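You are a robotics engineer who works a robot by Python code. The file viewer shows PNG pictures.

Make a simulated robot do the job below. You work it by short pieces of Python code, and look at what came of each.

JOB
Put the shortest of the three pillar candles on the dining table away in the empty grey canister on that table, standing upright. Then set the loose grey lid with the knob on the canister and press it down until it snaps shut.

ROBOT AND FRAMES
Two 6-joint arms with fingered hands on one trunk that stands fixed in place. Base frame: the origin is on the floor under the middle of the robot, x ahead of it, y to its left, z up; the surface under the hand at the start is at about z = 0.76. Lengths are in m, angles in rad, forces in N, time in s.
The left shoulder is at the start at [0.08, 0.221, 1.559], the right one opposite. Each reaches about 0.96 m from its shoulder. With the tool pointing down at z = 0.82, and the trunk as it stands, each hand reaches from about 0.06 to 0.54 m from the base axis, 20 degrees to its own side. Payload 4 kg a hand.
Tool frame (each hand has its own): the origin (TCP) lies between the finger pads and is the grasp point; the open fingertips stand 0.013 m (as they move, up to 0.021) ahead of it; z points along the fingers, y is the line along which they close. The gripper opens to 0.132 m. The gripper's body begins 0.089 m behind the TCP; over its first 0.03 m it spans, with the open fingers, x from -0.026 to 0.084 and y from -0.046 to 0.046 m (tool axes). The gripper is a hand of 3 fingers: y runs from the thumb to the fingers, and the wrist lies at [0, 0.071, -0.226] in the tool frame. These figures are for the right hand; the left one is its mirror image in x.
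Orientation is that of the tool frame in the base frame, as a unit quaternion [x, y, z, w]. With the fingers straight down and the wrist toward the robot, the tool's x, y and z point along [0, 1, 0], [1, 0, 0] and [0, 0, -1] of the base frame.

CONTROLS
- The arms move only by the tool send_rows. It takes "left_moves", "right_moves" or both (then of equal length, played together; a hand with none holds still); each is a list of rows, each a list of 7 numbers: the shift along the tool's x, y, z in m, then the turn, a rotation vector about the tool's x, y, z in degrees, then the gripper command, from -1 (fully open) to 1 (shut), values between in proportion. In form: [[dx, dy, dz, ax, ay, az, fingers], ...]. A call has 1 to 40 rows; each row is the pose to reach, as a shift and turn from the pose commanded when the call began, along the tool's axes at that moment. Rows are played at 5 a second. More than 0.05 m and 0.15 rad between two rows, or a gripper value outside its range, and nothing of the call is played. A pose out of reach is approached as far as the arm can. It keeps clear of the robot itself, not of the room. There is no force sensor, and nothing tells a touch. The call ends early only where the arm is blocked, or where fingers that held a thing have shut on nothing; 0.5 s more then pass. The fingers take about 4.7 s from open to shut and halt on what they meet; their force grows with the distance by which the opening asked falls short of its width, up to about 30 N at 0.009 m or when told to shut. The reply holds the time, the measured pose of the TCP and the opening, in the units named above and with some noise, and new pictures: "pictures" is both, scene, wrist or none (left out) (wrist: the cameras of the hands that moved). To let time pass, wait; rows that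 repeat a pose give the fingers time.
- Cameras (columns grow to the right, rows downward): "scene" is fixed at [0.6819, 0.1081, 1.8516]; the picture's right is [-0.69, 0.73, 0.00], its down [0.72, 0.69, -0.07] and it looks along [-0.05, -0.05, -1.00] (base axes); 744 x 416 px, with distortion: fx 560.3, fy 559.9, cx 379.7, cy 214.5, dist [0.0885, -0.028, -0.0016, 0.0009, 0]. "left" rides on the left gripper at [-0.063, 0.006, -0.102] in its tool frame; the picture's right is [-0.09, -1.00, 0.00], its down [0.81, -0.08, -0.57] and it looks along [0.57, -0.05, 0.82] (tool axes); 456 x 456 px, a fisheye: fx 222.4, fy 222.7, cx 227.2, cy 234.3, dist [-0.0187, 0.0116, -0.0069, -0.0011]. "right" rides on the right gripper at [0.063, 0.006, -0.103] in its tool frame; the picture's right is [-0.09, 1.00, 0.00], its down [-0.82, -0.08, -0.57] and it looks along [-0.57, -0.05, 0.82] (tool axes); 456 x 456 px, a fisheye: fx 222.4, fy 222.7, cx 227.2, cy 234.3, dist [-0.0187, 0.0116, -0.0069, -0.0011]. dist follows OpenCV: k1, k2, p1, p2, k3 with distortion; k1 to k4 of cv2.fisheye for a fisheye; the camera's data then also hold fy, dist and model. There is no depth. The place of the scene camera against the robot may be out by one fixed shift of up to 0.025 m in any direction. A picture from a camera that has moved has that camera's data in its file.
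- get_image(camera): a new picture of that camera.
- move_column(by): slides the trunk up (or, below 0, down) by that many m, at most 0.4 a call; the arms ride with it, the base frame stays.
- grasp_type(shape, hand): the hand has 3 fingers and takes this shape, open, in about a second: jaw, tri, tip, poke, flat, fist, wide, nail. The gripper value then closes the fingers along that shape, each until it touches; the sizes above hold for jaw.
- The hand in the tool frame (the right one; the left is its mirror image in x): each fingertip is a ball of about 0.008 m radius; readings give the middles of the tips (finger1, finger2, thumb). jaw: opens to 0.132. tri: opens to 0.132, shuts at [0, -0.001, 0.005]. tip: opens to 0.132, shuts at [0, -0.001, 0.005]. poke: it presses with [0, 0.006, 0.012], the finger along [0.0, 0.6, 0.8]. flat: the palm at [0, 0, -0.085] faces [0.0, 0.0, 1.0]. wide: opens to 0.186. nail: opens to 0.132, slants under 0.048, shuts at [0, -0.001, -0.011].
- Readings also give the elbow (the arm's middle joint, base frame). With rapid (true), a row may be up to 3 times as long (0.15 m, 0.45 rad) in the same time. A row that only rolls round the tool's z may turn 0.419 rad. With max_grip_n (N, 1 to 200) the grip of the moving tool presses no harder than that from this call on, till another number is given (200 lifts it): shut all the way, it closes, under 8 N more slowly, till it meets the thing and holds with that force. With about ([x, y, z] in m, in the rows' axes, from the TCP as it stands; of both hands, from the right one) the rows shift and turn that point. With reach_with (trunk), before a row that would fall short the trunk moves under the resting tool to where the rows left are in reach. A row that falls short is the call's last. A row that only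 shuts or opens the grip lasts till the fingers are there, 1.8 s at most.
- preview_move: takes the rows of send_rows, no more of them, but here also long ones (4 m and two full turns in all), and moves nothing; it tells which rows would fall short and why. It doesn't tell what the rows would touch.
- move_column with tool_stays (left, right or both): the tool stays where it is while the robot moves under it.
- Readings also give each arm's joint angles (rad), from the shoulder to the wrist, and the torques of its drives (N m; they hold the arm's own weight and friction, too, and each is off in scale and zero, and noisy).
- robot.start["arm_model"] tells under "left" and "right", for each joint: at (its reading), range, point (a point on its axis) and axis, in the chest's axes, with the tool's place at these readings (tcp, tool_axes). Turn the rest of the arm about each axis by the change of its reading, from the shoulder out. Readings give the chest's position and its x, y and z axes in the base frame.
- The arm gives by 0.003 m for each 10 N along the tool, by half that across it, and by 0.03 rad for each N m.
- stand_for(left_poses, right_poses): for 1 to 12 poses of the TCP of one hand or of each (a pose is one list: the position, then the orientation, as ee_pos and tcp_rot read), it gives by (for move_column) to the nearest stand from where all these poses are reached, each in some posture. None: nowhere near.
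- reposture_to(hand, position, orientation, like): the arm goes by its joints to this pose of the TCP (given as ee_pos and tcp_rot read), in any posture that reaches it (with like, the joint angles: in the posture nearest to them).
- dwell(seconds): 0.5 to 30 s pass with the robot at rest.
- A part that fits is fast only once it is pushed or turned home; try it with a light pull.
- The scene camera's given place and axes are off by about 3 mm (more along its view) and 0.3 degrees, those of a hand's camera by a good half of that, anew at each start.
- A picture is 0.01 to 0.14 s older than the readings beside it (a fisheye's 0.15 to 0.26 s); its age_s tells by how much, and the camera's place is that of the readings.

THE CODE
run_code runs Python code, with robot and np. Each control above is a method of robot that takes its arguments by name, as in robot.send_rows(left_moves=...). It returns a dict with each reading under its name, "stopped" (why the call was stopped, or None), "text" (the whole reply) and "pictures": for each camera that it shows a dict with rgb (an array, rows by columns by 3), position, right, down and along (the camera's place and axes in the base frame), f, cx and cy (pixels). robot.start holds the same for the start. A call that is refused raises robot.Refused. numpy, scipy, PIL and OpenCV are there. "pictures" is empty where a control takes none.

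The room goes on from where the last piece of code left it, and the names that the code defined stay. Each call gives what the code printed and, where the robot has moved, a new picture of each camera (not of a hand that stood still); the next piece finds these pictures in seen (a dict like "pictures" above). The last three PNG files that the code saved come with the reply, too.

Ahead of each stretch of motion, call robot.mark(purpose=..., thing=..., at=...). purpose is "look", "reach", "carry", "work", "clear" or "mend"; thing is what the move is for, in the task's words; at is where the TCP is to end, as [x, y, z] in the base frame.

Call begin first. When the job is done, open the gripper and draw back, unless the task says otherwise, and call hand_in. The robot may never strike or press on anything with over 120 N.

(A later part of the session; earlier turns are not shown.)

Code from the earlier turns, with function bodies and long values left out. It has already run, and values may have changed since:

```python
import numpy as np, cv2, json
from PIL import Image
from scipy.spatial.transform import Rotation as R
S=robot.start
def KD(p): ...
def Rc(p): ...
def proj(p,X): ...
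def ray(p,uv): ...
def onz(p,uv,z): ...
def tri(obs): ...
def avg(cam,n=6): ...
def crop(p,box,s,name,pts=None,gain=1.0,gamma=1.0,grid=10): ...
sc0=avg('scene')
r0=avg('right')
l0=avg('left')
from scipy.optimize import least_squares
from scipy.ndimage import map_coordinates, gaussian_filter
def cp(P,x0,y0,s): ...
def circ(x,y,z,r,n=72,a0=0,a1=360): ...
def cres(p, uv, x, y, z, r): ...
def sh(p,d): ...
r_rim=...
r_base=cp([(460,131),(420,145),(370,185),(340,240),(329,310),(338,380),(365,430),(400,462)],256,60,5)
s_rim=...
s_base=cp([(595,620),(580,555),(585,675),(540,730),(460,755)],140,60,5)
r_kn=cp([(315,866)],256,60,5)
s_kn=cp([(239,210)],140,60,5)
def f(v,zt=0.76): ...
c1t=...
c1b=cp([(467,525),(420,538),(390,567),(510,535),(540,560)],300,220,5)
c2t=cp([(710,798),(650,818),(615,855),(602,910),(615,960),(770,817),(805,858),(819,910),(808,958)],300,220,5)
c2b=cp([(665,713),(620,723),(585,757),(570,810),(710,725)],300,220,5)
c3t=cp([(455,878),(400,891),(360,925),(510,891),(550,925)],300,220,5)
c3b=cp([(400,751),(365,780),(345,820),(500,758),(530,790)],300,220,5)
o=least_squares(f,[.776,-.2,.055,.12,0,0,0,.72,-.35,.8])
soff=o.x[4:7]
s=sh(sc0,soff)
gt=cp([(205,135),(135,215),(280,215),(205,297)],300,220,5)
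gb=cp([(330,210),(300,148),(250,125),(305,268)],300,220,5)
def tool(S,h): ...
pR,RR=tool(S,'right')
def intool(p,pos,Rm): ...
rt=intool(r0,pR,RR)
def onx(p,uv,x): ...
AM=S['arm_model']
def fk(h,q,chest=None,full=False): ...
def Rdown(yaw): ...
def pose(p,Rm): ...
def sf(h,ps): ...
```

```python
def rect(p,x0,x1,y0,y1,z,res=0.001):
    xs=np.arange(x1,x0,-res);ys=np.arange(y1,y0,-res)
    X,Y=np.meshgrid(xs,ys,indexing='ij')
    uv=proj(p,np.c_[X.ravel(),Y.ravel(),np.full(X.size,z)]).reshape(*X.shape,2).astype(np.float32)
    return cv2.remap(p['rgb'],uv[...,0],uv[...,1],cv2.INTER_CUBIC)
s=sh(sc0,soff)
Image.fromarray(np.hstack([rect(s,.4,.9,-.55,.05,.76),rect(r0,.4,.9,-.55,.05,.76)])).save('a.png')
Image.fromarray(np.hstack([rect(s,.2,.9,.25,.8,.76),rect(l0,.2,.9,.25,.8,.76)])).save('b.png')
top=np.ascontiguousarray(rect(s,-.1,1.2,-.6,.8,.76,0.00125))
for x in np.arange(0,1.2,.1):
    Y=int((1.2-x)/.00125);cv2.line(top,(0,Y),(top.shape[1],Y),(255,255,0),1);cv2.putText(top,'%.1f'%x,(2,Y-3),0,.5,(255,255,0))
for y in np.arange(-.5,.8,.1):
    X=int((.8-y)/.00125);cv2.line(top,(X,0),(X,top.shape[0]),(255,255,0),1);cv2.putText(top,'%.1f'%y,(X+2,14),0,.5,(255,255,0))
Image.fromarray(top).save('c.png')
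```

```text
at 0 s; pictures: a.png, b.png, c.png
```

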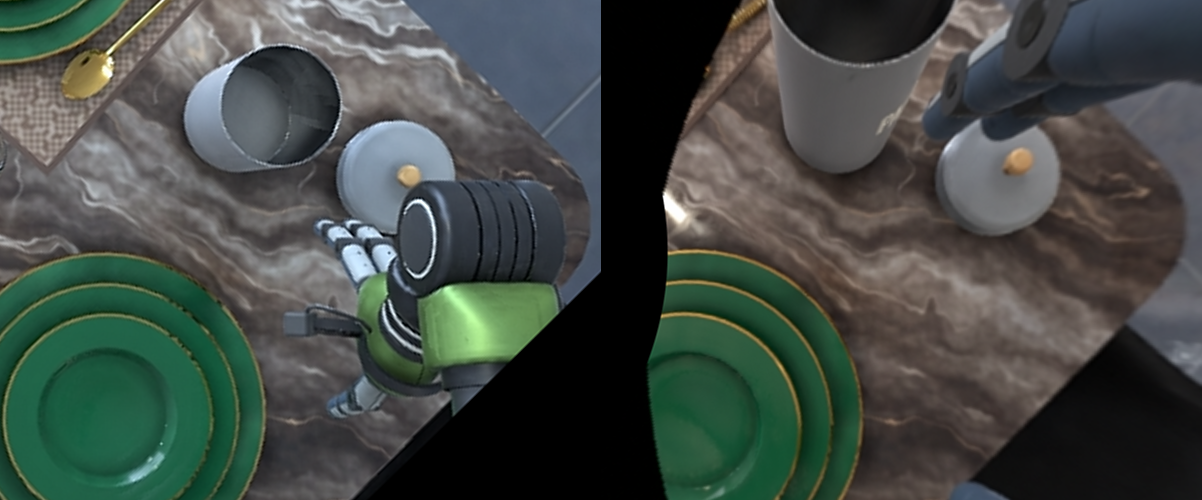

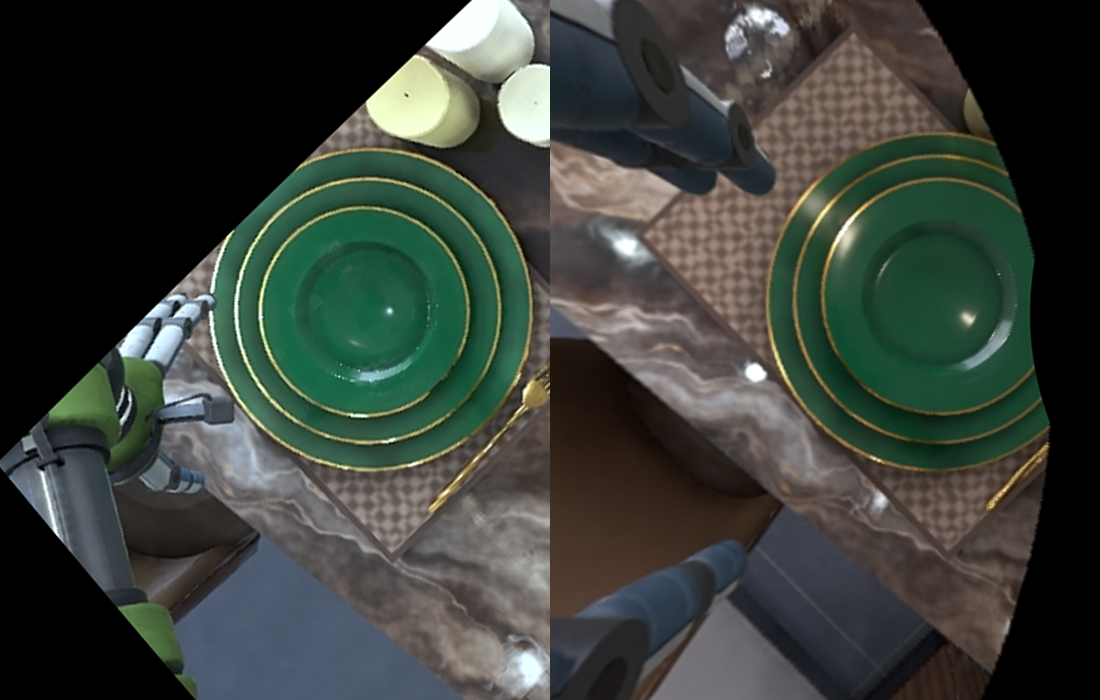

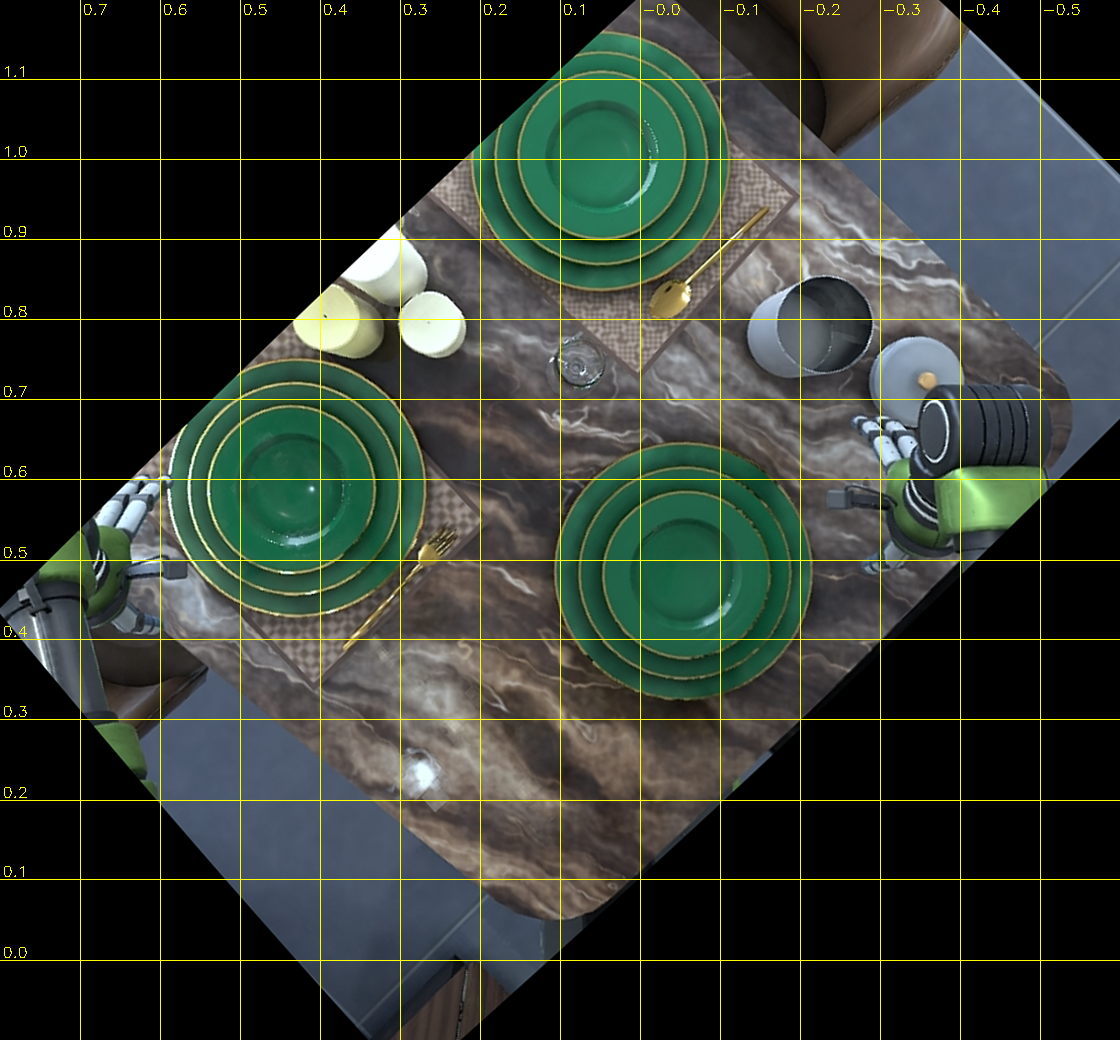

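```python
def gray(im): return cv2.cvtColor(im,cv2.COLOR_RGB2GRAY).astype(np.float32)
def bp(g): return gaussian_filter(g,1.2)-gaussian_filter(g,6)
def match(pa,pb,x,y,z=.76,w=.02,srch=.012):
    A=bp(gray(rect(pa,x-w-.01,x+w+.01,y-w-.01,y+w+.01,z)))[10:-10,10:-10];B=bp(gray(rect(pb,x-w-srch-.01,x+w+srch+.01,y-w-srch-.01,y+w+srch+.01,z)))[10:-10,10:-10]
    m=cv2.matchTemplate(B,A,cv2.TM_CCOEFF_NORMED);i,j=np.unravel_index(m.argmax(),m.shape)
    if i in(0,m.shape[0]-1) or j in(0,m.shape[1]-1): return None
    di=.5*(m[i-1,j]-m[i+1,j])/(m[i-1,j]-2*m[i,j]+m[i+1,j]);dj=.5*(m[i,j-1]-m[i,j+1])/(m[i,j-1]-2*m[i,j]+m[i,j+1])
    dx=srch-(i+di)*.001;dy=srch-(j+dj)*.001
    return m.max(),proj(pa,[x,y,z])[0],proj(pb,[x+dx,y+dy,z])[0],dx,dy
MR=[];ML=[]
for x,y in[(.69,-.09),(.69,-.13),(.68,-.17),(.69,-.21),(.65,-.2),(.62,-.21),(.63,-.25),(.53,-.25),(.46,-.25),(.43,-.27),(.45,-.3),(.74,-.09),(.78,-.09),(.72,-.06),(.82,-.1)]:
    m=match(s,r0,x,y); 
    if m and m[0]>.7: MR.append(m);print('R',x,y,np.round([m[0],m[3],m[4]],4))
for x,y in[(.4,.52),(.43,.55),(.37,.48),(.35,.41),(.31,.38),(.33,.36),(.4,.36),(.42,.5)]:
    m=match(s,l0,x,y); 
    if m and m[0]>.6: ML.append(m);print('L',x,y,np.round([m[0],m[3],m[4]],4))
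def pert(p,v):
    q=dict(p);q['position']=p['position']+v[:3];M=R.from_rotvec(v[3:6]).as_matrix()
    for k in('right','down','along'):q[k]=M@p[k]
    return q
pL,RL=tool(S,'left')
tipsR=pR+np.array(S['right_fingertips'])@RR.T;tipsL=pL+np.array(S['left_fingertips'])@RL.T
crop(sc0,(200,20,320,130),8,'a.png',pts=[proj(s,tipsR)]+[proj(s,circ(*t,.008,24)) for t in tipsR])
crop(sc0,(580,316,744,416),8,'b.png',pts=[proj(s,tipsL)]+[proj(s,circ(*t,.008,24)) for t in tipsL])
def g(v):
    zt,x,y,r,h,kx,ky,kz=v[:8];ss=pert(sc0,v[8:14]);rr=pert(r0,v[14:20]);ll=pert(l0,v[20:26])
    res=[cres(rr,r_rim,x,y,zt+h,r-.0008)/.4,cres(rr,r_base,x,y,zt,r)/.6,cres(ss,s_rim,x,y,zt+h,r-.0008)/.3,cres(ss,s_base,x,y,zt,r)/.5,(proj(rr,[kx,ky,kz])-r_kn)[0],(proj(ss,[kx,ky,kz])-s_kn)[0]]
    for m in MR: res.append((onz(ss,m[1],zt)-onz(rr,m[2],zt))[0,:2]/.0006)
    for m in ML: res.append((onz(ss,m[1],zt)-onz(ll,m[2],zt))[0,:2]/.001)
    res+= [v[8:11]/.015,v[11:14]/.005,v[14:17]/.0015,v[17:20]/.003,v[20:23]/.0015,v[23:26]/.003]
    return np.concatenate(res)
o=least_squares(g,np.r_[.76,.781,-.186,.0537,.134,.724,-.344,.793,np.zeros(18)],loss='soft_l1',x_scale=.001,diff_step=None)
sd=np.sqrt(np.diag(np.linalg.inv(o.jac.T@o.jac)))
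print(o.x.round(4),sd.round(4),np.sqrt(np.mean(o.fun**2)))
BA=o.x.copy()
```

```text
R 0.69 -0.09 [ 9.815e-01 -1.300e-03  3.000e-04]
R 0.69 -0.13 [ 9.884e-01 -1.200e-03  9.000e-04]
R 0.68 -0.17 [ 0.9857 -0.0014  0.0012]
R 0.69 -0.21 [ 9.865e-01 -1.700e-03  9.000e-04]
R 0.65 -0.2 [ 0.9854 -0.0011  0.0015]
R 0.62 -0.21 [ 9.887e-01 -9.000e-04  1.500e-03]
R 0.63 -0.25 [ 0.9803 -0.0016  0.002 ]
R 0.53 -0.25 [ 9.89e-01 -7.00e-04  1.60e-03]
R 0.46 -0.25 [ 9.859e-01 -4.000e-04  2.200e-03]
R 0.43 -0.27 [ 0.9897 -0.      0.0022]
R 0.45 -0.3 [ 0.9856 -0.      0.0029]
R 0.74 -0.09 [ 9.889e-01 -1.600e-03 -3.000e-04]
R 0.78 -0.09 [ 9.903e-01 -1.900e-03 -1.000e-04]
R 0.72 -0.06 [ 9.83e-01 -1.10e-03 -2.00e-04]
R 0.82 -0.1 [ 8.843e-01 -1.700e-03  6.000e-04]
L 0.4 0.52 [ 0.9082  0.0032 -0.0058]
L 0.43 0.55 [ 0.9892  0.0033 -0.006 ]
L 0.37 0.48 [ 0.835   0.0027 -0.0061]
L 0.35 0.41 [ 0.9549  0.0025 -0.0061]
L 0.31 0.38 [ 0.9734  0.0031 -0.0051]
L 0.33 0.36 [ 0.9143  0.0031 -0.0054]
L 0.4 0.36 [ 0.8542  0.0021 -0.0069]
L 0.42 0.5 [ 0.9122  0.0024 -0.0063]
[ 7.626e-01  7.777e-01 -1.858e-01  5.260e-02  1.343e-01  7.204e-01
 -3.384e-01  8.009e-01  7.700e-03  2.000e-03 -1.390e-02  7.100e-03
  4.500e-03 -3.900e-03  3.000e-04 -1.000e-04 -0.000e+00 -3.000e-04
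  7.000e-04 -1.000e-04 -3.000e-04  1.000e-04  1.000e-04 -0.000e+00
  9.000e-04  4.000e-04] [0.0017 0.0017 0.0017 0.0003 0.0008 0.0024 0.0038 0.0052 0.0037 0.0035
 0.0035 0.003  0.0034 0.0022 0.0013 0.0015 0.0012 0.0021 0.0019 0.0023
 0.0013 0.0015 0.0013 0.0029 0.0029 0.0027] 0.6531493482890449
at 0 s; pictures: a.png, b.png
```

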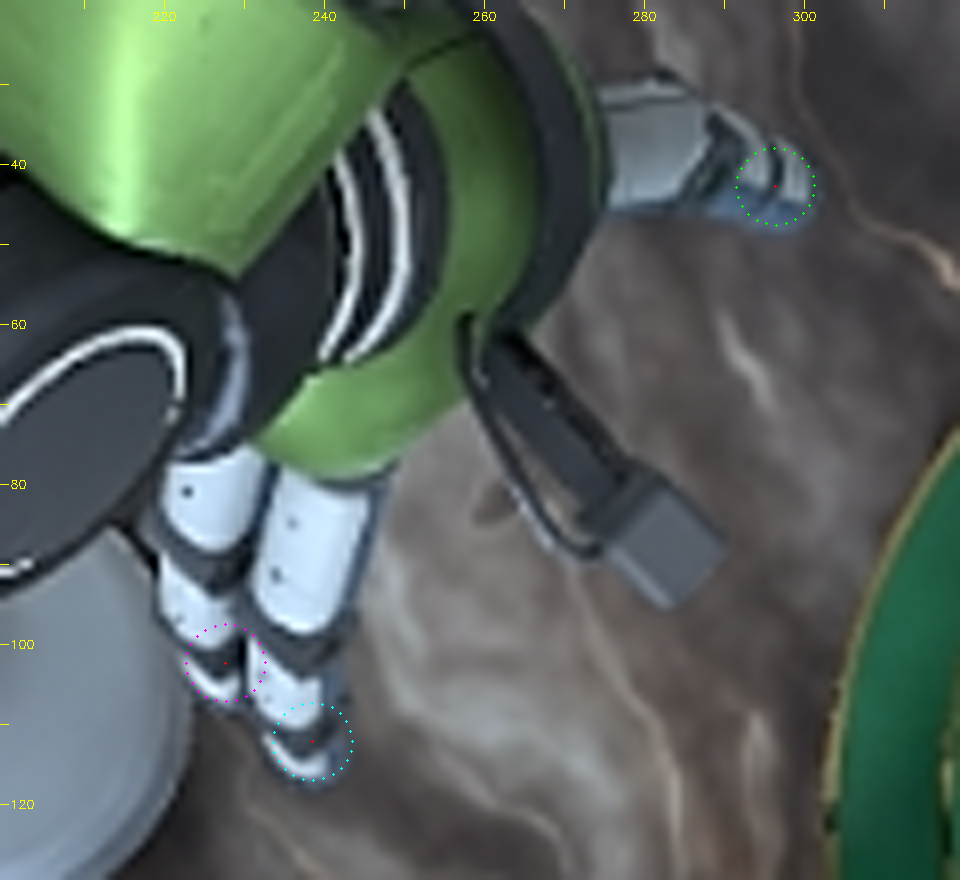

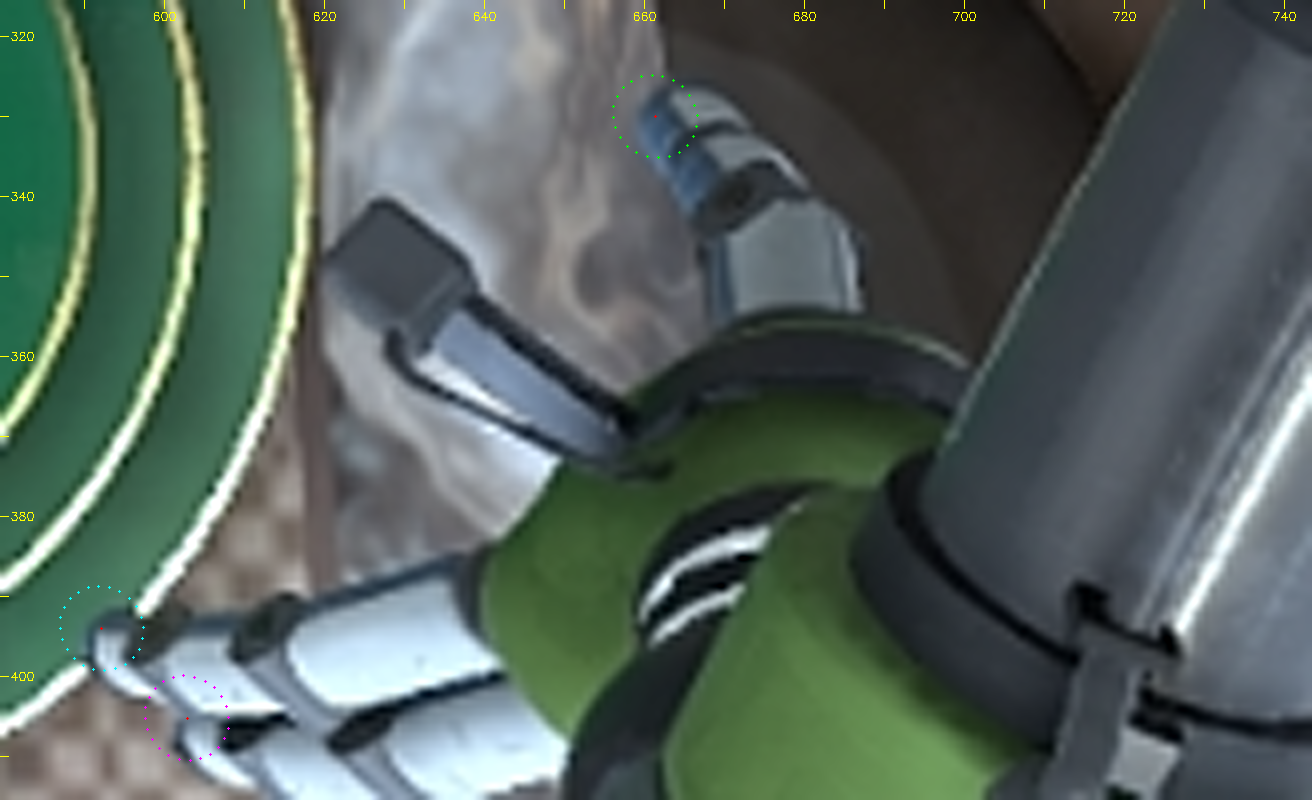

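```python
def edges(p,x,y,z,r,a0=0,a1=360,n=60,w=2.5,mode='grad',sig=.5,ch=None):
    G=gaussian_filter(gray(p['rgb']) if ch is None else ch,sig)
    P=proj(p,circ(x,y,z,r,n,a0,a1));T=proj(p,circ(x,y,z,r,n,a0+.1,a1+.1))-P;N=np.c_[T[:,1],-T[:,0]];N/=np.linalg.norm(N,axis=1)[:,None]
    O=proj(p,circ(x,y,z,r*1.01,n,a0,a1))-P;N*=np.sign((N*O).sum(1))[:,None]
    ts=np.arange(-w,w+.01,.1);out=[]
    for q,nn in zip(P,N):
        L=q+ts[:,None]*nn
        if L[:,0].min()<1 or L[:,1].min()<1 or L[:,0].max()>G.shape[1]-2 or L[:,1].max()>G.shape[0]-2: continue
        v=map_coordinates(G,[L[:,1],L[:,0]],order=3);d=np.gradient(v)
        sc_={'grad':np.abs(d),'fall':-d,'rise':d,'ridge':v}[mode];i=sc_.argmax()
        if 0<i<len(ts)-1: out.append(L[i])
    return np.array(out)
tipuv=np.r_[cp([(312,747),(226,668),(778,188)],200,20,8),cp([(132,656),(219,743),(680,128)],580,316,8)];tipX=np.r_[tipsR,tipsL]
g2=lambda v:np.r_[g(v),((proj(pert(sc0,v[8:14]),tipX)-tipuv)/.9).ravel()]
o=least_squares(g2,BA,loss='soft_l1',x_scale=.001);BA=o.x.copy();print(BA.round(4),o.fun[-12:].round(1))
ZT=BA[0];s=pert(sc0,BA[8:14])
CND=[]
for t,b in((c1t,c1b),(c2t,c2b),(c3t,c3b)):
    X=onz(s,t.mean(0),.85)[0]
    oo=least_squares(lambda v:np.r_[cres(s,t,v[0],v[1],ZT+v[3],v[2]),cres(s,b,v[0],v[1],ZT,v[2])],[X[0],X[1],.037,.1]);v=oo.x
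    a=np.degrees(np.arctan2(*(s['position'][:2]-v[:2])[::-1]))
    t2=edges(s,v[0],v[1],ZT+v[3],v[2],mode='fall');b2=edges(s,v[0],v[1],ZT,v[2],a-70,a+70,20,mode='fall')
    oo=least_squares(lambda v:np.r_[cres(s,t2,v[0],v[1],ZT+v[3],v[2]),cres(s,b2,v[0],v[1],ZT,v[2])],v,loss='soft_l1',f_scale=.3);print(v.round(4),oo.x.round(4),np.sqrt(np.mean(oo.fun**2)));CND.append(oo.x)
crop(sc0,(320,236,376,292),16,'a.png',gamma=.8)
crop(r0,(270,178,354,262),12,'b.png',gamma=1.0,gain=1.2)
crop(sc0,(155,70,270,220),7,'c.png',gamma=.8)
```

```text
[ 7.620e-01  7.781e-01 -1.867e-01  5.280e-02  1.348e-01  7.208e-01
 -3.400e-01  8.004e-01  6.800e-03  2.200e-03 -1.060e-02  7.000e-03
  3.900e-03 -2.600e-03  1.000e-04 -9.000e-04  3.000e-04 -8.000e-04
  7.000e-04  9.000e-04 -1.200e-03  7.000e-04  4.000e-04  9.000e-04
  1.900e-03  5.000e-04] [-0.1  0.1 -0.5  0.1  0.1 -0.3  0.1 -0.8 -0.  -0.3  1.   0.7]
[0.788  0.2493 0.0361 0.0673] [0.7883 0.2491 0.0361 0.0682] 0.55415364415939
[0.7865 0.35   0.0349 0.146 ] [0.7875 0.3505 0.0357 0.1429] 0.5416156603716878
[0.8532 0.2983 0.0375 0.2068] [0.8555 0.2999 0.0396 0.204 ] 0.6802346167567127
at 0 s; pictures: a.png, b.png, c.png
```

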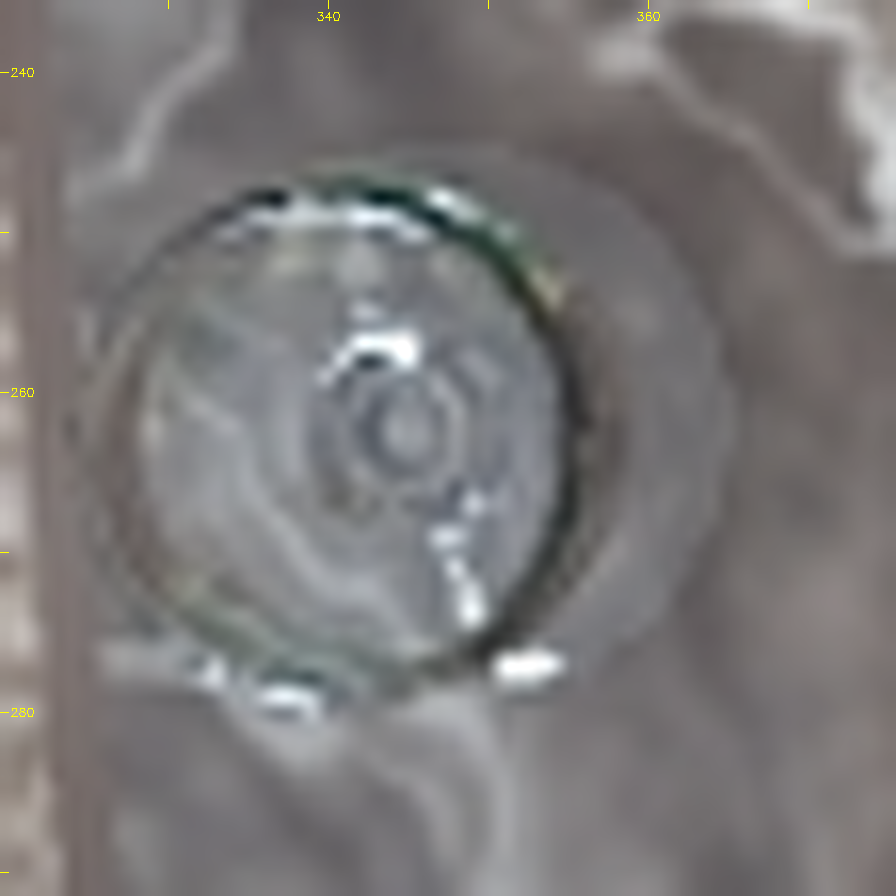

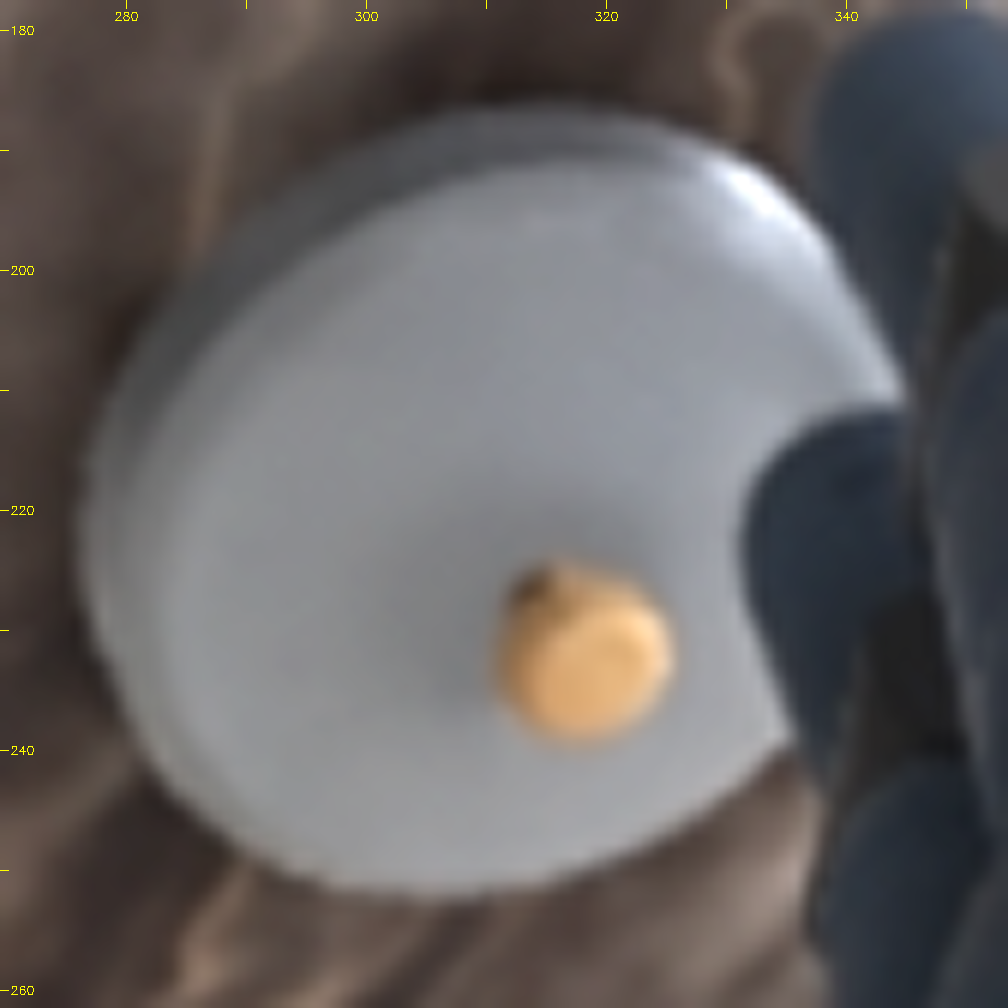

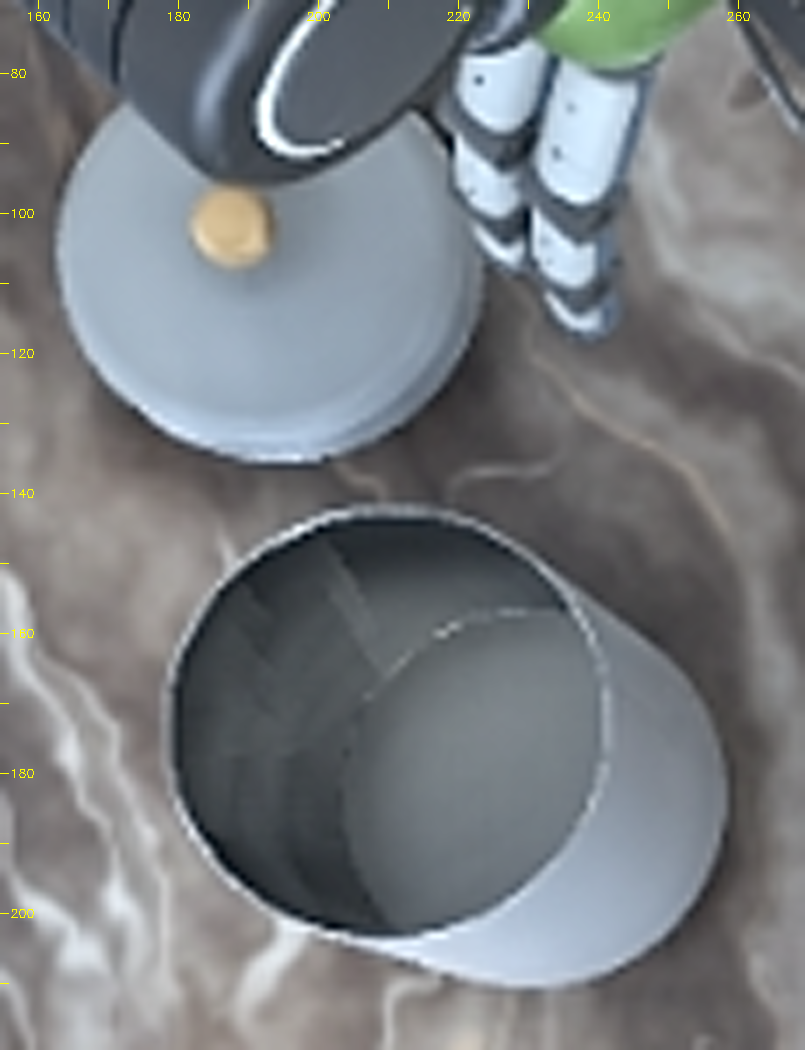

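```python
IDX=[0,1,3,4,5,6]
def ik(h,p,Rm,q0,chest):
    q=np.array(q0,float);rg=np.array(AM[h]['range'])[IDX]
    def f(v):
        q[IDX]=v;P,T=fk(h,q,chest);return np.r_[P-p,.2*R.from_matrix(T@Rm.T).as_rotvec()]
    lo=rg[:,0].copy();lo[2]=.22
    o=least_squares(f,np.clip(q[IDX],lo+1e-3,rg[:,1]-1e-3),bounds=(lo,rg[:,1]));q[IDX]=o.x
    return q.copy(),np.linalg.norm(o.fun)
def rv(axis,deg): a=np.array(axis,float);return R.from_rotvec(a/np.linalg.norm(a)*np.radians(deg)).as_matrix()
def az(a): return np.array([np.cos(np.radians(a)),np.sin(np.radians(a)),0])
Z=np.array([0,0,1.])
def Rtilt(h,head,phi):   # fingers point toward azimuth head, phi from straight down, camera on top
    z=np.sin(np.radians(phi))*az(head)-np.cos(np.radians(phi))*Z
    y=az(head+90) if h=='left' else az(head-90)
    return np.c_[np.cross(y,z),y,z]
from scipy.spatial.transform import Slerp
def ease(t): return t*t*(3-2*t)
def bez(P,t):
    P=[np.array(p,float) for p in P]
    while len(P)>1: P=[(1-t)*a+t*b for a,b in zip(P,P[1:])]
    return P[0]
def slerp(A,B,t): return R.from_rotvec(t*R.from_matrix(B@A.T).as_rotvec()).as_matrix()@A
def seg(P,A,B,n,e=ease,r0=0,r1=1): 
    return [(bez(P,e(t)),slerp(A,B,ease(np.clip((t-r0)/(r1-r0),0,1)) if (r0,r1)!=(0,1) else e(t))) for t in np.arange(1,n+1)/n]
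def track(h,path,q0,chest,every=3):
    q=np.array(q0,float);out=[]
    for i,(p,Rm) in enumerate(path):
        q,e=ik(h,p,Rm,q,chest);_,_,pts=fk(h,q,chest,True);out.append(q)
        if every and(i%every==0 or i==len(path)-1 or e>1e-3): print(h,i,q[IDX].round(2),'err %.4f'%e,'reach %.3f'%np.linalg.norm(pts[5]-pts[1]),'tcp',p.round(3),'wr',pts[5].round(3),'el',pts[3].round(2))
    return out
np.set_printoptions(suppress=True,linewidth=200)
C1=np.array([.7883,.2491,ZT]);CAN=np.array([BA[1],BA[2],ZT]);HC=BA[4];RC=BA[3]
CH=-.2
RLg=Rtilt('left',40,33);pLg=C1+Z*(.068-.015)-RLg[:,2]*.012
RRg=Rtilt('right',10,75);pRg=CAN+Z*.07-RRg[:,2]*.005
pLp=pLg+Z*.08-az(40)*.035; pRp=pRg-RRg[:,2]*.095
qL=track('left',seg([pL,pLp-CH*Z],RL,RLg,24),S['left_joint angles'],0)[-1]
qR=track('right',seg([pR,pRp-CH*Z],RR,RRg,24),S['right_joint angles'],0)[-1]
qLg=track('left',[(pLg,RLg)],qL,CH)[-1];qRg=track('right',[(pRg,RRg)],qR,CH)[-1]
def meet(M,ua,slope,roll):
    T=rv(az(ua+90),90-slope)
    TR=T@rv(Z,ua-100);TL=T@rv(Z,roll)
    u=T@Z
    base=M-u*HC
    pr=base+TR@(pRg-CAN)
    cb=M-u*.035+T@az(ua)*.013
    pl=cb+TL@(pLg-C1)
    return (pl,TL@RLg),(pr,TR@RRg)
for ua in(100,120):
  for roll in(0,40,80):
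    a,b=meet(np.array([.6,-.09,.98]),ua,25,roll);print(ua,roll)
    track('left',seg([pLg+Z*.12,a[0]],RLg,a[1],9),qLg,CH,4)
  track('right',seg([pRg+Z*.05,b[0]],RRg,b[1],9),qRg,CH,4)
```

```text
el [0.31 0.33 1.28]
left 9 [ 0.43  0.59  0.99  0.38 -1.99  0.42] err 0.0000 reach 0.667 tcp [0.621 0.41  1.002] wr [0.609 0.463 1.232] el [0.3  0.32 1.27]
left 12 [ 0.34  0.48  1.23  0.6  -1.78  0.9 ] err 0.0000 reach 0.629 tcp [0.661 0.354 1.032] wr [0.6   0.405 1.255] el [0.28 0.29 1.24]
left 15 [ 0.21  0.42  1.39  0.61 -1.47  1.33] err 0.0000 reach 0.601 tcp [0.7   0.3   1.062] wr [0.597 0.33  1.273] el [0.26 0.26 1.23]
left 18 [ 0.07  0.41  1.43  0.46 -1.19  1.71] err 0.0000 reach 0.592 tcp [0.732 0.256 1.086] wr [0.604 0.258 1.285] el [0.27 0.23 1.23]
left 21 [-0.02  0.44  1.41  0.28 -1.03  1.99] err 0.0000 reach 0.597 tcp [0.752 0.228 1.102] wr [0.614 0.208 1.293] el [0.27 0.22 1.24]
left 23 [-0.04  0.45  1.4   0.23 -1.    2.06] err 0.0000 reach 0.599 tcp [0.756 0.222 1.105] wr [0.617 0.198 1.294] el [0.28 0.21 1.24]
right 0 [ 0.    0.7   0.61  0.01 -2.    0.  ] err 0.0000 reach 0.707 tcp [ 0.6   -0.221  0.944] wr [ 0.67  -0.223  1.17 ] el [ 0.35 -0.22  1.29]
right 2 [ 0.02  0.67  0.67  0.06 -2.01  0.02] err 0.0025 reach 0.702 tcp [ 0.603 -0.22   0.949] wr [ 0.668 -0.234  1.174] el [ 0.34 -0.23  1.29]
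right 3 [ 0.04  0.65  0.72  0.11 -2.01  0.03] err 0.0042 reach 0.698 tcp [ 0.606 -0.219  0.952] wr [ 0.664 -0.244  1.178] el [ 0.34 -0.23  1.28]
right 4 [ 0.06  0.61  0.8   0.16 -2.01  0.05] err 0.0053 reach 0.691 tcp [ 0.609 -0.219  0.956] wr [ 0.658 -0.255  1.182] el [ 0.33 -0.24  1.27]
right 5 [ 0.08  0.57  0.88  0.23 -2.01  0.08] err 0.0049 reach 0.681 tcp [ 0.613 -0.218  0.961] wr [ 0.649 -0.267  1.187] el [ 0.31 -0.24  1.26]
right 6 [ 0.1   0.53  0.97  0.3  -2.01  0.11] err 0.0023 reach 0.670 tcp [ 0.617 -0.217  0.967] wr [ 0.638 -0.279  1.193] el [ 0.3  -0.24  1.25]
right 9 [ 0.18  0.42  1.17  0.54 -1.92  0.21] err 0.0000 reach 0.641 tcp [ 0.631 -0.214  0.987] wr [ 0.601 -0.316  1.198] el [ 0.26 -0.25  1.23]
right 12 [ 0.24  0.31  1.3   0.79 -1.74  0.28] err 0.0000 reach 0.617 tcp [ 0.647 -0.211  1.008] wr [ 0.558 -0.339  1.186] el [ 0.22 -0.26  1.21]
right 15 [ 0.27  0.21  1.37  1.01 -1.51  0.29] err 0.0000 reach 0.604 tcp [ 0.661 -0.208  1.028] wr [ 0.52  -0.342  1.162] el [ 0.19 -0.25  1.2 ]
right 18 [ 0.26  0.14  1.38  1.21 -1.28  0.24] err 0.0000 reach 0.601 tcp [ 0.674 -0.205  1.045] wr [ 0.494 -0.329  1.137] el [ 0.17 -0.24  1.19]
right 21 [ 0.23  0.1   1.38  1.36 -1.13  0.17] err 0.0000 reach 0.603 tcp [ 0.681 -0.204  1.056] wr [ 0.483 -0.315  1.12 ] el [ 0.15 -0.24  1.19]
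right 23 [ 0.22  0.1   1.37  1.4  -1.1   0.16] err 0.0000 reach 0.603 tcp [ 0.683 -0.203  1.058] wr [ 0.481 -0.311  1.116] el [ 0.15 -0.24  1.19]
left 0 [-0.    0.53  1.04  0.34 -0.74  1.91] err 0.0000 reach 0.660 tcp [0.783 0.245 0.825] wr [0.644 0.22  1.014] el [0.3  0.22 1.05]
right 0 [ 0.15  0.4   0.88  1.52 -1.01 -0.05] err 0.0000 reach 0.681 tcp [ 0.773 -0.188  0.833] wr [ 0.571 -0.295  0.892] el [ 0.26 -0.25  1.03]
100 0
left 0 [-0.01  0.53  1.39  0.28 -1.07  2.06] err 0.0000 reach 0.599 tcp [0.777 0.234 0.946] wr [0.636 0.217 1.135] el [0.3  0.22 1.05]
left 4 [-0.15  0.2   1.83  0.57 -0.88  2.43] err 0.0000 reach 0.498 tcp [0.67  0.066 0.967] wr [0.51  0.156 1.117] el [0.19 0.2  1.  ]
left 8 [-0.39 -0.01  1.93  0.72 -0.39  2.62] err 0.0000 reach 0.471 tcp [ 0.589 -0.062  0.983] wr [0.42  0.082 1.063] el [0.11 0.21 0.98]
100 40
left 0 [-0.01  0.54  1.38  0.26 -1.08  2.09] err 0.0000 reach 0.601 tcp [0.777 0.234 0.946] wr [0.639 0.214 1.138] el [0.3  0.22 1.06]
left 4 [-0.2   0.36  1.75  0.21 -1.12  2.96] err 0.0000 reach 0.518 tcp [0.672 0.066 0.969] wr [0.55  0.125 1.162] el [0.24 0.19 1.02]
left 5 [-0.21  0.28  1.82  0.36 -1.05  3.  ] err 0.0325 reach 0.502 tcp [0.642 0.017 0.975] wr [0.526 0.124 1.148] el [0.22 0.19 1.01]
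left 6 [-0.22  0.2   1.84  0.53 -0.91  3.  ] err 0.0614 reach 0.495 tcp [ 0.617 -0.024  0.981] wr [0.504 0.126 1.12 ] el [0.19 0.2  1.  ]
left 7 [-0.24  0.14  1.84  0.66 -0.78  3.  ] err 0.0778 reach 0.495 tcp [ 0.599 -0.052  0.984] wr [0.486 0.122 1.093] el [0.17 0.2  0.99]
left 8 [-0.25  0.11  1.84  0.71 -0.72  3.  ] err 0.0831 reach 0.496 tcp [ 0.593 -0.062  0.986] wr [0.479 0.119 1.082] el [0.16 0.2  0.99]
100 80
left 0 [-0.02  0.55  1.37  0.23 -1.09  2.12] err 0.0000 reach 0.604 tcp [0.777 0.234 0.946] wr [0.642 0.211 1.139] el [0.31 0.22 1.06]
left 4 [-0.17  0.55  1.52  0.21 -1.37  3.  ] err 0.0531 reach 0.573 tcp [0.675 0.066 0.969] wr [0.619 0.128 1.187] el [0.3  0.18 1.06]
left 5 [-0.15  0.52  1.5   0.43 -1.34  3.  ] err 0.1116 reach 0.577 tcp [0.646 0.018 0.975] wr [0.618 0.139 1.166] el [0.3  0.19 1.05]
left 6 [-0.12  0.45  1.45  0.72 -1.19  3.  ] err 0.1560 reach 0.588 tcp [ 0.621 -0.023  0.981] wr [0.611 0.159 1.113] el [0.28 0.2  1.04]
left 7 [-0.11  0.35  1.43  0.97 -0.99  3.  ] err 0.1802 reach 0.591 tcp [ 0.604 -0.051  0.984] wr [0.584 0.165 1.054] el [0.24 0.2  1.02]
left 8 [-0.12  0.3   1.44  1.06 -0.9   3.  ] err 0.1875 reach 0.590 tcp [ 0.597 -0.062  0.986] wr [0.567 0.161 1.03 ] el [0.23 0.2  1.01]
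right 0 [ 0.14  0.31  1.17  1.36 -1.02  0.18] err 0.0000 reach 0.640 tcp [ 0.768 -0.186  0.886] wr [ 0.565 -0.291  0.947] el [ 0.23 -0.24  1.01]
right 4 [ 0.    0.01  1.76  0.65 -1.    0.36] err 0.0000 reach 0.516 tcp [ 0.675 -0.164  0.924] wr [ 0.464 -0.222  1.013] el [ 0.12 -0.22  0.98]
right 8 [-0.19 -0.17  2.03  0.1  -1.02  0.45] err 0.0000 reach 0.444 tcp [ 0.605 -0.148  0.953] wr [ 0.387 -0.163  1.042] el [ 0.05 -0.23  0.98]
120 0
left 0 [-0.01  0.52  1.4   0.28 -1.06  2.05] err 0.0000 reach 0.597 tcp [0.776 0.234 0.946] wr [0.633 0.216 1.134] el [0.3  0.22 1.05]
left 4 [-0.23  0.09  1.88  0.46 -0.62  2.36] err 0.0000 reach 0.486 tcp [0.664 0.063 0.966] wr [0.472 0.13  1.086] el [0.15 0.2  0.99]
left 7 [-0.52 -0.09  1.9   0.01 -0.03  3.  ] err 0.0068 reach 0.481 tcp [ 0.586 -0.056  0.98 ] wr [0.38  0.051 1.023] el [0.08 0.22 0.98]
left 8 [-0.58 -0.1   1.88  1.32  0.1   1.7 ] err 0.0000 reach 0.484 tcp [ 0.579 -0.067  0.981] wr [0.368 0.033 1.017] el [0.08 0.22 0.98]
120 40
left 0 [-0.01  0.53  1.39  0.26 -1.07  2.08] err 0.0000 reach 0.599 tcp [0.776 0.234 0.946] wr [0.636 0.214 1.136] el [0.3  0.22 1.05]
left 4 [-0.27  0.22  1.85  0.05 -0.88  3.  ] err 0.0024 reach 0.492 tcp [0.666 0.063 0.968] wr [0.502 0.106 1.133] el [0.2  0.19 1.  ]
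left 5 [-0.28  0.12  1.92  0.22 -0.75  3.  ] err 0.0400 reach 0.473 tcp [0.634 0.014 0.974] wr [0.47  0.109 1.114] el [0.16 0.2  0.99]
left 6 [-0.3   0.03  1.94  0.38 -0.55  3.  ] err 0.0675 reach 0.469 tcp [ 0.607 -0.028  0.98 ] wr [0.442 0.107 1.083] el [0.13 0.21 0.98]
left 7 [-0.34 -0.03  1.92  0.5  -0.37  3.  ] err 0.0834 reach 0.473 tcp [ 0.589 -0.056  0.983] wr [0.423 0.099 1.056] el [0.11 0.21 0.98]
left 8 [-0.36 -0.05  1.91  0.54 -0.3   3.  ] err 0.0885 reach 0.476 tcp [ 0.582 -0.067  0.985] wr [0.416 0.094 1.045] el [0.1  0.21 0.98]
120 80
left 0 [-0.02  0.54  1.38  0.24 -1.07  2.11] err 0.0000 reach 0.601 tcp [0.777 0.234 0.946] wr [0.639 0.211 1.138] el [0.31 0.22 1.06]
left 4 [-0.17  0.38  1.72  0.2  -1.16  3.  ] err 0.0611 reach 0.525 tcp [0.668 0.064 0.969] wr [0.56  0.136 1.163] el [0.25 0.19 1.02]
left 5 [-0.14  0.25  1.78  0.46 -0.99  3.  ] err 0.1163 reach 0.511 tcp [0.637 0.015 0.975] wr [0.529 0.156 1.124] el [0.21 0.2  1.  ]
left 6 [-0.14  0.1   1.78  0.77 -0.67  3.  ] err 0.1528 reach 0.511 tcp [ 0.611 -0.026  0.981] wr [0.488 0.161 1.055] el [0.15 0.21 0.99]
left 7 [-0.21 -0.    1.74  1.   -0.38  3.  ] err 0.1696 reach 0.520 tcp [ 0.593 -0.055  0.985] wr [0.452 0.14  1.004] el [0.12 0.21 0.98]
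left 8 [-0.26 -0.03  1.72  1.09 -0.26  3.  ] err 0.1739 reach 0.525 tcp [ 0.586 -0.066  0.986] wr [0.438 0.125 0.986] el [0.11 0.21 0.98]
right 0 [ 0.15  0.32  1.16  1.37 -1.03  0.16] err 0.0000 reach 0.642 tcp [ 0.768 -0.186  0.886] wr [ 0.566 -0.293  0.945] el [ 0.23 -0.24  1.01]
right 4 [ 0.1   0.07  1.65  0.87 -1.14  0.05] err 0.0000 reach 0.543 tcp [ 0.687 -0.161  0.924] wr [ 0.488 -0.262  1.003] el [ 0.15 -0.23  0.99]
right 8 [ 0.03 -0.09  1.94  0.53 -1.19 -0.12] err 0.0000 reach 0.468 tcp [ 0.625 -0.142  0.953] wr [ 0.424 -0.231  1.042] el [ 0.09 -0.22  0.98]
at 0 s; pictures: none, as the robot has not moved
```

```python
LAST=S
def gv(w): return float(np.clip(1-2*w/.132,-1,1))
def rows(h,path,g,base=None):
    p0,R0=base if base is not None else tool(LAST,h)
    g=np.broadcast_to(g,(len(path),))
    return [list(map(float,np.r_[R0.T@(p-p0),np.degrees(R.from_matrix(R0.T@Rm).as_rotvec()),gg])) for (p,Rm),gg in zip(path,g)]
def steps(h,path):
    pp=[tool(LAST,h)]+list(path)
    return round(max(np.linalg.norm(a[0]-b[0]) for a,b in zip(pp,pp[1:])),4),round(max(R.from_matrix(a[1].T@b[1]).magnitude() for a,b in zip(pp,pp[1:])),3)
def show(r):
    print('t',r['time_s'],'stopped',r['stopped'],'chest',r['chest position'])
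    for h in('left','right'): print(h,r[h+'_ee_pos'],r[h+'_tcp_rot'],'w',r[h+'_grip_width'],'q',r[h+'_joint angles'],'tq',r[h+'_joint torques'],'tips',r[h+'_fingertips'])
def go(L=None,gl=None,Rr=None,gr=None,preview=False,**kw):
    global LAST
    a={}
    if L is not None:a['left_moves']=rows('left',L,gl)
    if Rr is not None:a['right_moves']=rows('right',Rr,gr)
    if preview:
        print([steps(h,P) for h,P in(('left',L),('right',Rr)) if P is not None]);print(robot.preview_move(**a)['text']);return
    r=robot.send_rows(**a,**kw);LAST=r;show(r)
    for h,P in(('left',L),('right',Rr)):
        if P is not None:
            p,Rm=tool(r,h);print(h,'off',(p-P[-1][0]).round(4),np.degrees(R.from_matrix(Rm@P[-1][1].T).as_rotvec()).round(2))
    return r
RRg=Rtilt('right',10,80);pRg=CAN+Z*.07-RRg[:,2]*.005;pRp=pRg-RRg[:,2]*.095
PL=seg([pL,pLp-CH*Z],RL,RLg,26)
PR=seg([pR,pR+[.04,0,0.005],pRp-CH*Z],RR,RRg,26)
track('left',PL,S['left_joint angles'],0,100);track('right',PR,S['right_joint angles'],0,100)
gl=np.linspace(-1,gv(.10),26)
go(PL,gl,PR,-1,preview=True)
```

```text
left 0 [ 0.52  0.89  0.22 -0.32 -1.73 -0.46] err 0.0028 reach 0.721 tcp [0.54  0.521 0.94 ] wr [0.607 0.52  1.167] el [0.35 0.38 1.35]
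left 1 [ 0.51  0.9   0.22 -0.3  -1.73 -0.43] err 0.0020 reach 0.721 tcp [0.543 0.518 0.942] wr [0.609 0.52  1.169] el [0.36 0.38 1.35]
left 8 [ 0.46  0.66  0.82  0.2  -2.01  0.14] err 0.0024 reach 0.688 tcp [0.599 0.44  0.985] wr [0.615 0.486 1.215] el [0.31 0.34 1.29]
left 9 [ 0.45  0.62  0.92  0.3  -2.01  0.29] err 0.0010 reach 0.677 tcp [0.611 0.424 0.994] wr [0.611 0.474 1.224] el [0.3  0.33 1.27]
left 25 [-0.04  0.45  1.4   0.23 -1.    2.06] err 0.0000 reach 0.599 tcp [0.756 0.222 1.105] wr [0.617 0.198 1.294] el [0.28 0.21 1.24]
right 0 [ 0.    0.7   0.61  0.01 -2.    0.  ] err 0.0000 reach 0.707 tcp [ 0.6   -0.221  0.944] wr [ 0.67  -0.222  1.169] el [ 0.35 -0.22  1.3 ]
right 25 [ 0.23  0.1   1.28  1.52 -1.09 -0.03] err 0.0000 reach 0.620 tcp [ 0.681 -0.204  1.049] wr [ 0.475 -0.312  1.088] el [ 0.15 -0.24  1.19]
[(np.float64(0.0234), 0.133), (np.float64(0.0089), 0.109)]
left hand would fall short: row 8, 9, 10, 11 (row 8: joint 5 at its end (1 is at the shoulder); short by 0.01 m and 0.052 rad; another posture of the arm reaches the last pose; with reach_with the robot looks for a place from which the rows are in reach)
left fingertips at the last pose, as now bent (base frame): [[0.715, 0.287, 1.111], [0.699, 0.274, 1.098], [0.802, 0.166, 1.106]]
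right fingertips at the last pose, as now bent (base frame): [[0.699, -0.275, 1.061], [0.695, -0.276, 1.037], [0.67, -0.129, 1.049]]
at 0 s; pictures: scene
```

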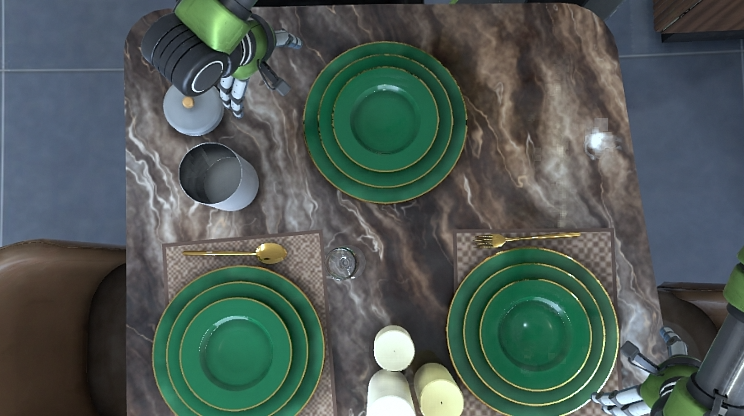

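```python
def chest_now(): return LAST['chest position'][2]-S['chest position'][2]
def jseg(h,p1,R1,q1,n,e=ease):
    ch=chest_now();q0=np.array(LAST[h+'_joint angles']);p0,R0=tool(LAST,h)
    q1,err=ik(h,p1,R1,q1,ch);assert err<1e-3,err
    P0,T0=fk(h,q0,ch);d=p0-P0;w=R.from_matrix(R0@T0.T).as_rotvec();out=[]
    for t in np.arange(1,n+1)/n:
        a=e(t);P,T=fk(h,q0+(q1-q0)*a,ch);out.append((P+d*(1-a),R.from_matrix(R.from_rotvec(w*(1-a)).as_matrix()@T).as_matrix()))
    return out
PL=jseg('left',pLp-CH*Z,RLg,qL,26)
print(np.array([p for p,_ in PL[::3]]).round(3))
go(PL,gl,PR,-1,preview=True)
```

```text
[[0.541 0.523 0.939]
 [0.573 0.524 0.94 ]
 [0.63  0.519 0.95 ]
 [0.689 0.498 0.977]
 [0.733 0.456 1.013]
 [0.754 0.395 1.046]
 [0.761 0.324 1.072]
 [0.76  0.261 1.092]
 [0.757 0.225 1.104]]
[(np.float64(0.0254), 0.153), (np.float64(0.0089), 0.109)]
every row is in reach
left fingertips at the last pose, as now bent (base frame): [[0.715, 0.287, 1.111], [0.699, 0.274, 1.098], [0.802, 0.166, 1.106]]
right fingertips at the last pose, as now bent (base frame): [[0.699, -0.275, 1.061], [0.695, -0.276, 1.037], [0.67, -0.129, 1.049]]
at 0 s; pictures: scene
```

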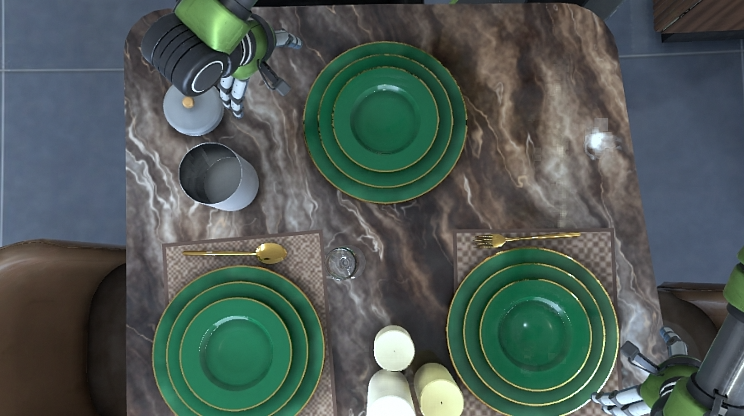

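```python
N=28
J=jseg('left',pLp-CH*Z,RLg,qL,N)
A=seg([pL,pLp-CH*Z],RL,RLg,N)
PL=[(a[0],rv([0,-1,0],10*np.sin(np.pi*ease((i+1)/N)))@a[1]) for i,a in enumerate(A)]
PR=seg([pR,pR+[.04,0,0.005],pRp-CH*Z],RR,RRg,N)
gl=np.linspace(-1,gv(.10),N)
track('left',PL,S['left_joint angles'],0,3)
go(PL,gl,PR,-1,preview=True)
```

```text
left 0 [ 0.52  0.89  0.22 -0.32 -1.72 -0.46] err 0.0026 reach 0.721 tcp [0.54  0.521 0.94 ] wr [0.607 0.52  1.167] el [0.35 0.38 1.35]
left 1 [ 0.52  0.9   0.22 -0.3  -1.73 -0.44] err 0.0011 reach 0.721 tcp [0.542 0.518 0.942] wr [0.608 0.52  1.169] el [0.36 0.38 1.35]
left 3 [ 0.51  0.77  0.5  -0.22 -1.86 -0.4 ] err 0.0000 reach 0.714 tcp [0.551 0.506 0.948] wr [0.606 0.517 1.178] el [0.33 0.36 1.32]
left 6 [ 0.5   0.64  0.79 -0.01 -1.97 -0.2 ] err 0.0000 reach 0.691 tcp [0.573 0.476 0.965] wr [0.596 0.506 1.199] el [0.3  0.34 1.28]
left 9 [ 0.48  0.53  1.05  0.28 -1.98  0.14] err 0.0000 reach 0.659 tcp [0.602 0.435 0.988] wr [0.581 0.483 1.218] el [0.28 0.32 1.25]
left 12 [ 0.43  0.43  1.25  0.54 -1.85  0.53] err 0.0000 reach 0.626 tcp [0.636 0.389 1.013] wr [0.567 0.443 1.233] el [0.25 0.3  1.23]
left 15 [ 0.33  0.36  1.39  0.67 -1.61  0.91] err 0.0000 reach 0.600 tcp [0.671 0.341 1.04 ] wr [0.563 0.388 1.245] el [0.24 0.28 1.22]
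left 18 [ 0.2   0.34  1.46  0.64 -1.34  1.29] err 0.0000 reach 0.585 tcp [0.704 0.296 1.065] wr [0.573 0.323 1.26 ] el [0.24 0.25 1.22]
left 21 [ 0.08  0.37  1.46  0.48 -1.14  1.66] err 0.0000 reach 0.585 tcp [0.731 0.258 1.085] wr [0.591 0.261 1.276] el [0.25 0.23 1.22]
left 24 [-0.01  0.43  1.42  0.31 -1.03  1.95] err 0.0000 reach 0.594 tcp [0.75  0.232 1.1  ] wr [0.609 0.215 1.289] el [0.27 0.22 1.23]
left 27 [-0.04  0.45  1.4   0.23 -1.    2.06] err 0.0000 reach 0.599 tcp [0.756 0.222 1.105] wr [0.617 0.198 1.294] el [0.28 0.21 1.24]
[(np.float64(0.0217), 0.124), (np.float64(0.0083), 0.101)]
every row is in reach
left fingertips at the last pose, as now bent (base frame): [[0.715, 0.287, 1.111], [0.699, 0.274, 1.098], [0.802, 0.166, 1.106]]
right fingertips at the last pose, as now bent (base frame): [[0.699, -0.275, 1.061], [0.695, -0.276, 1.037], [0.67, -0.129, 1.049]]
at 0 s; pictures: scene
```

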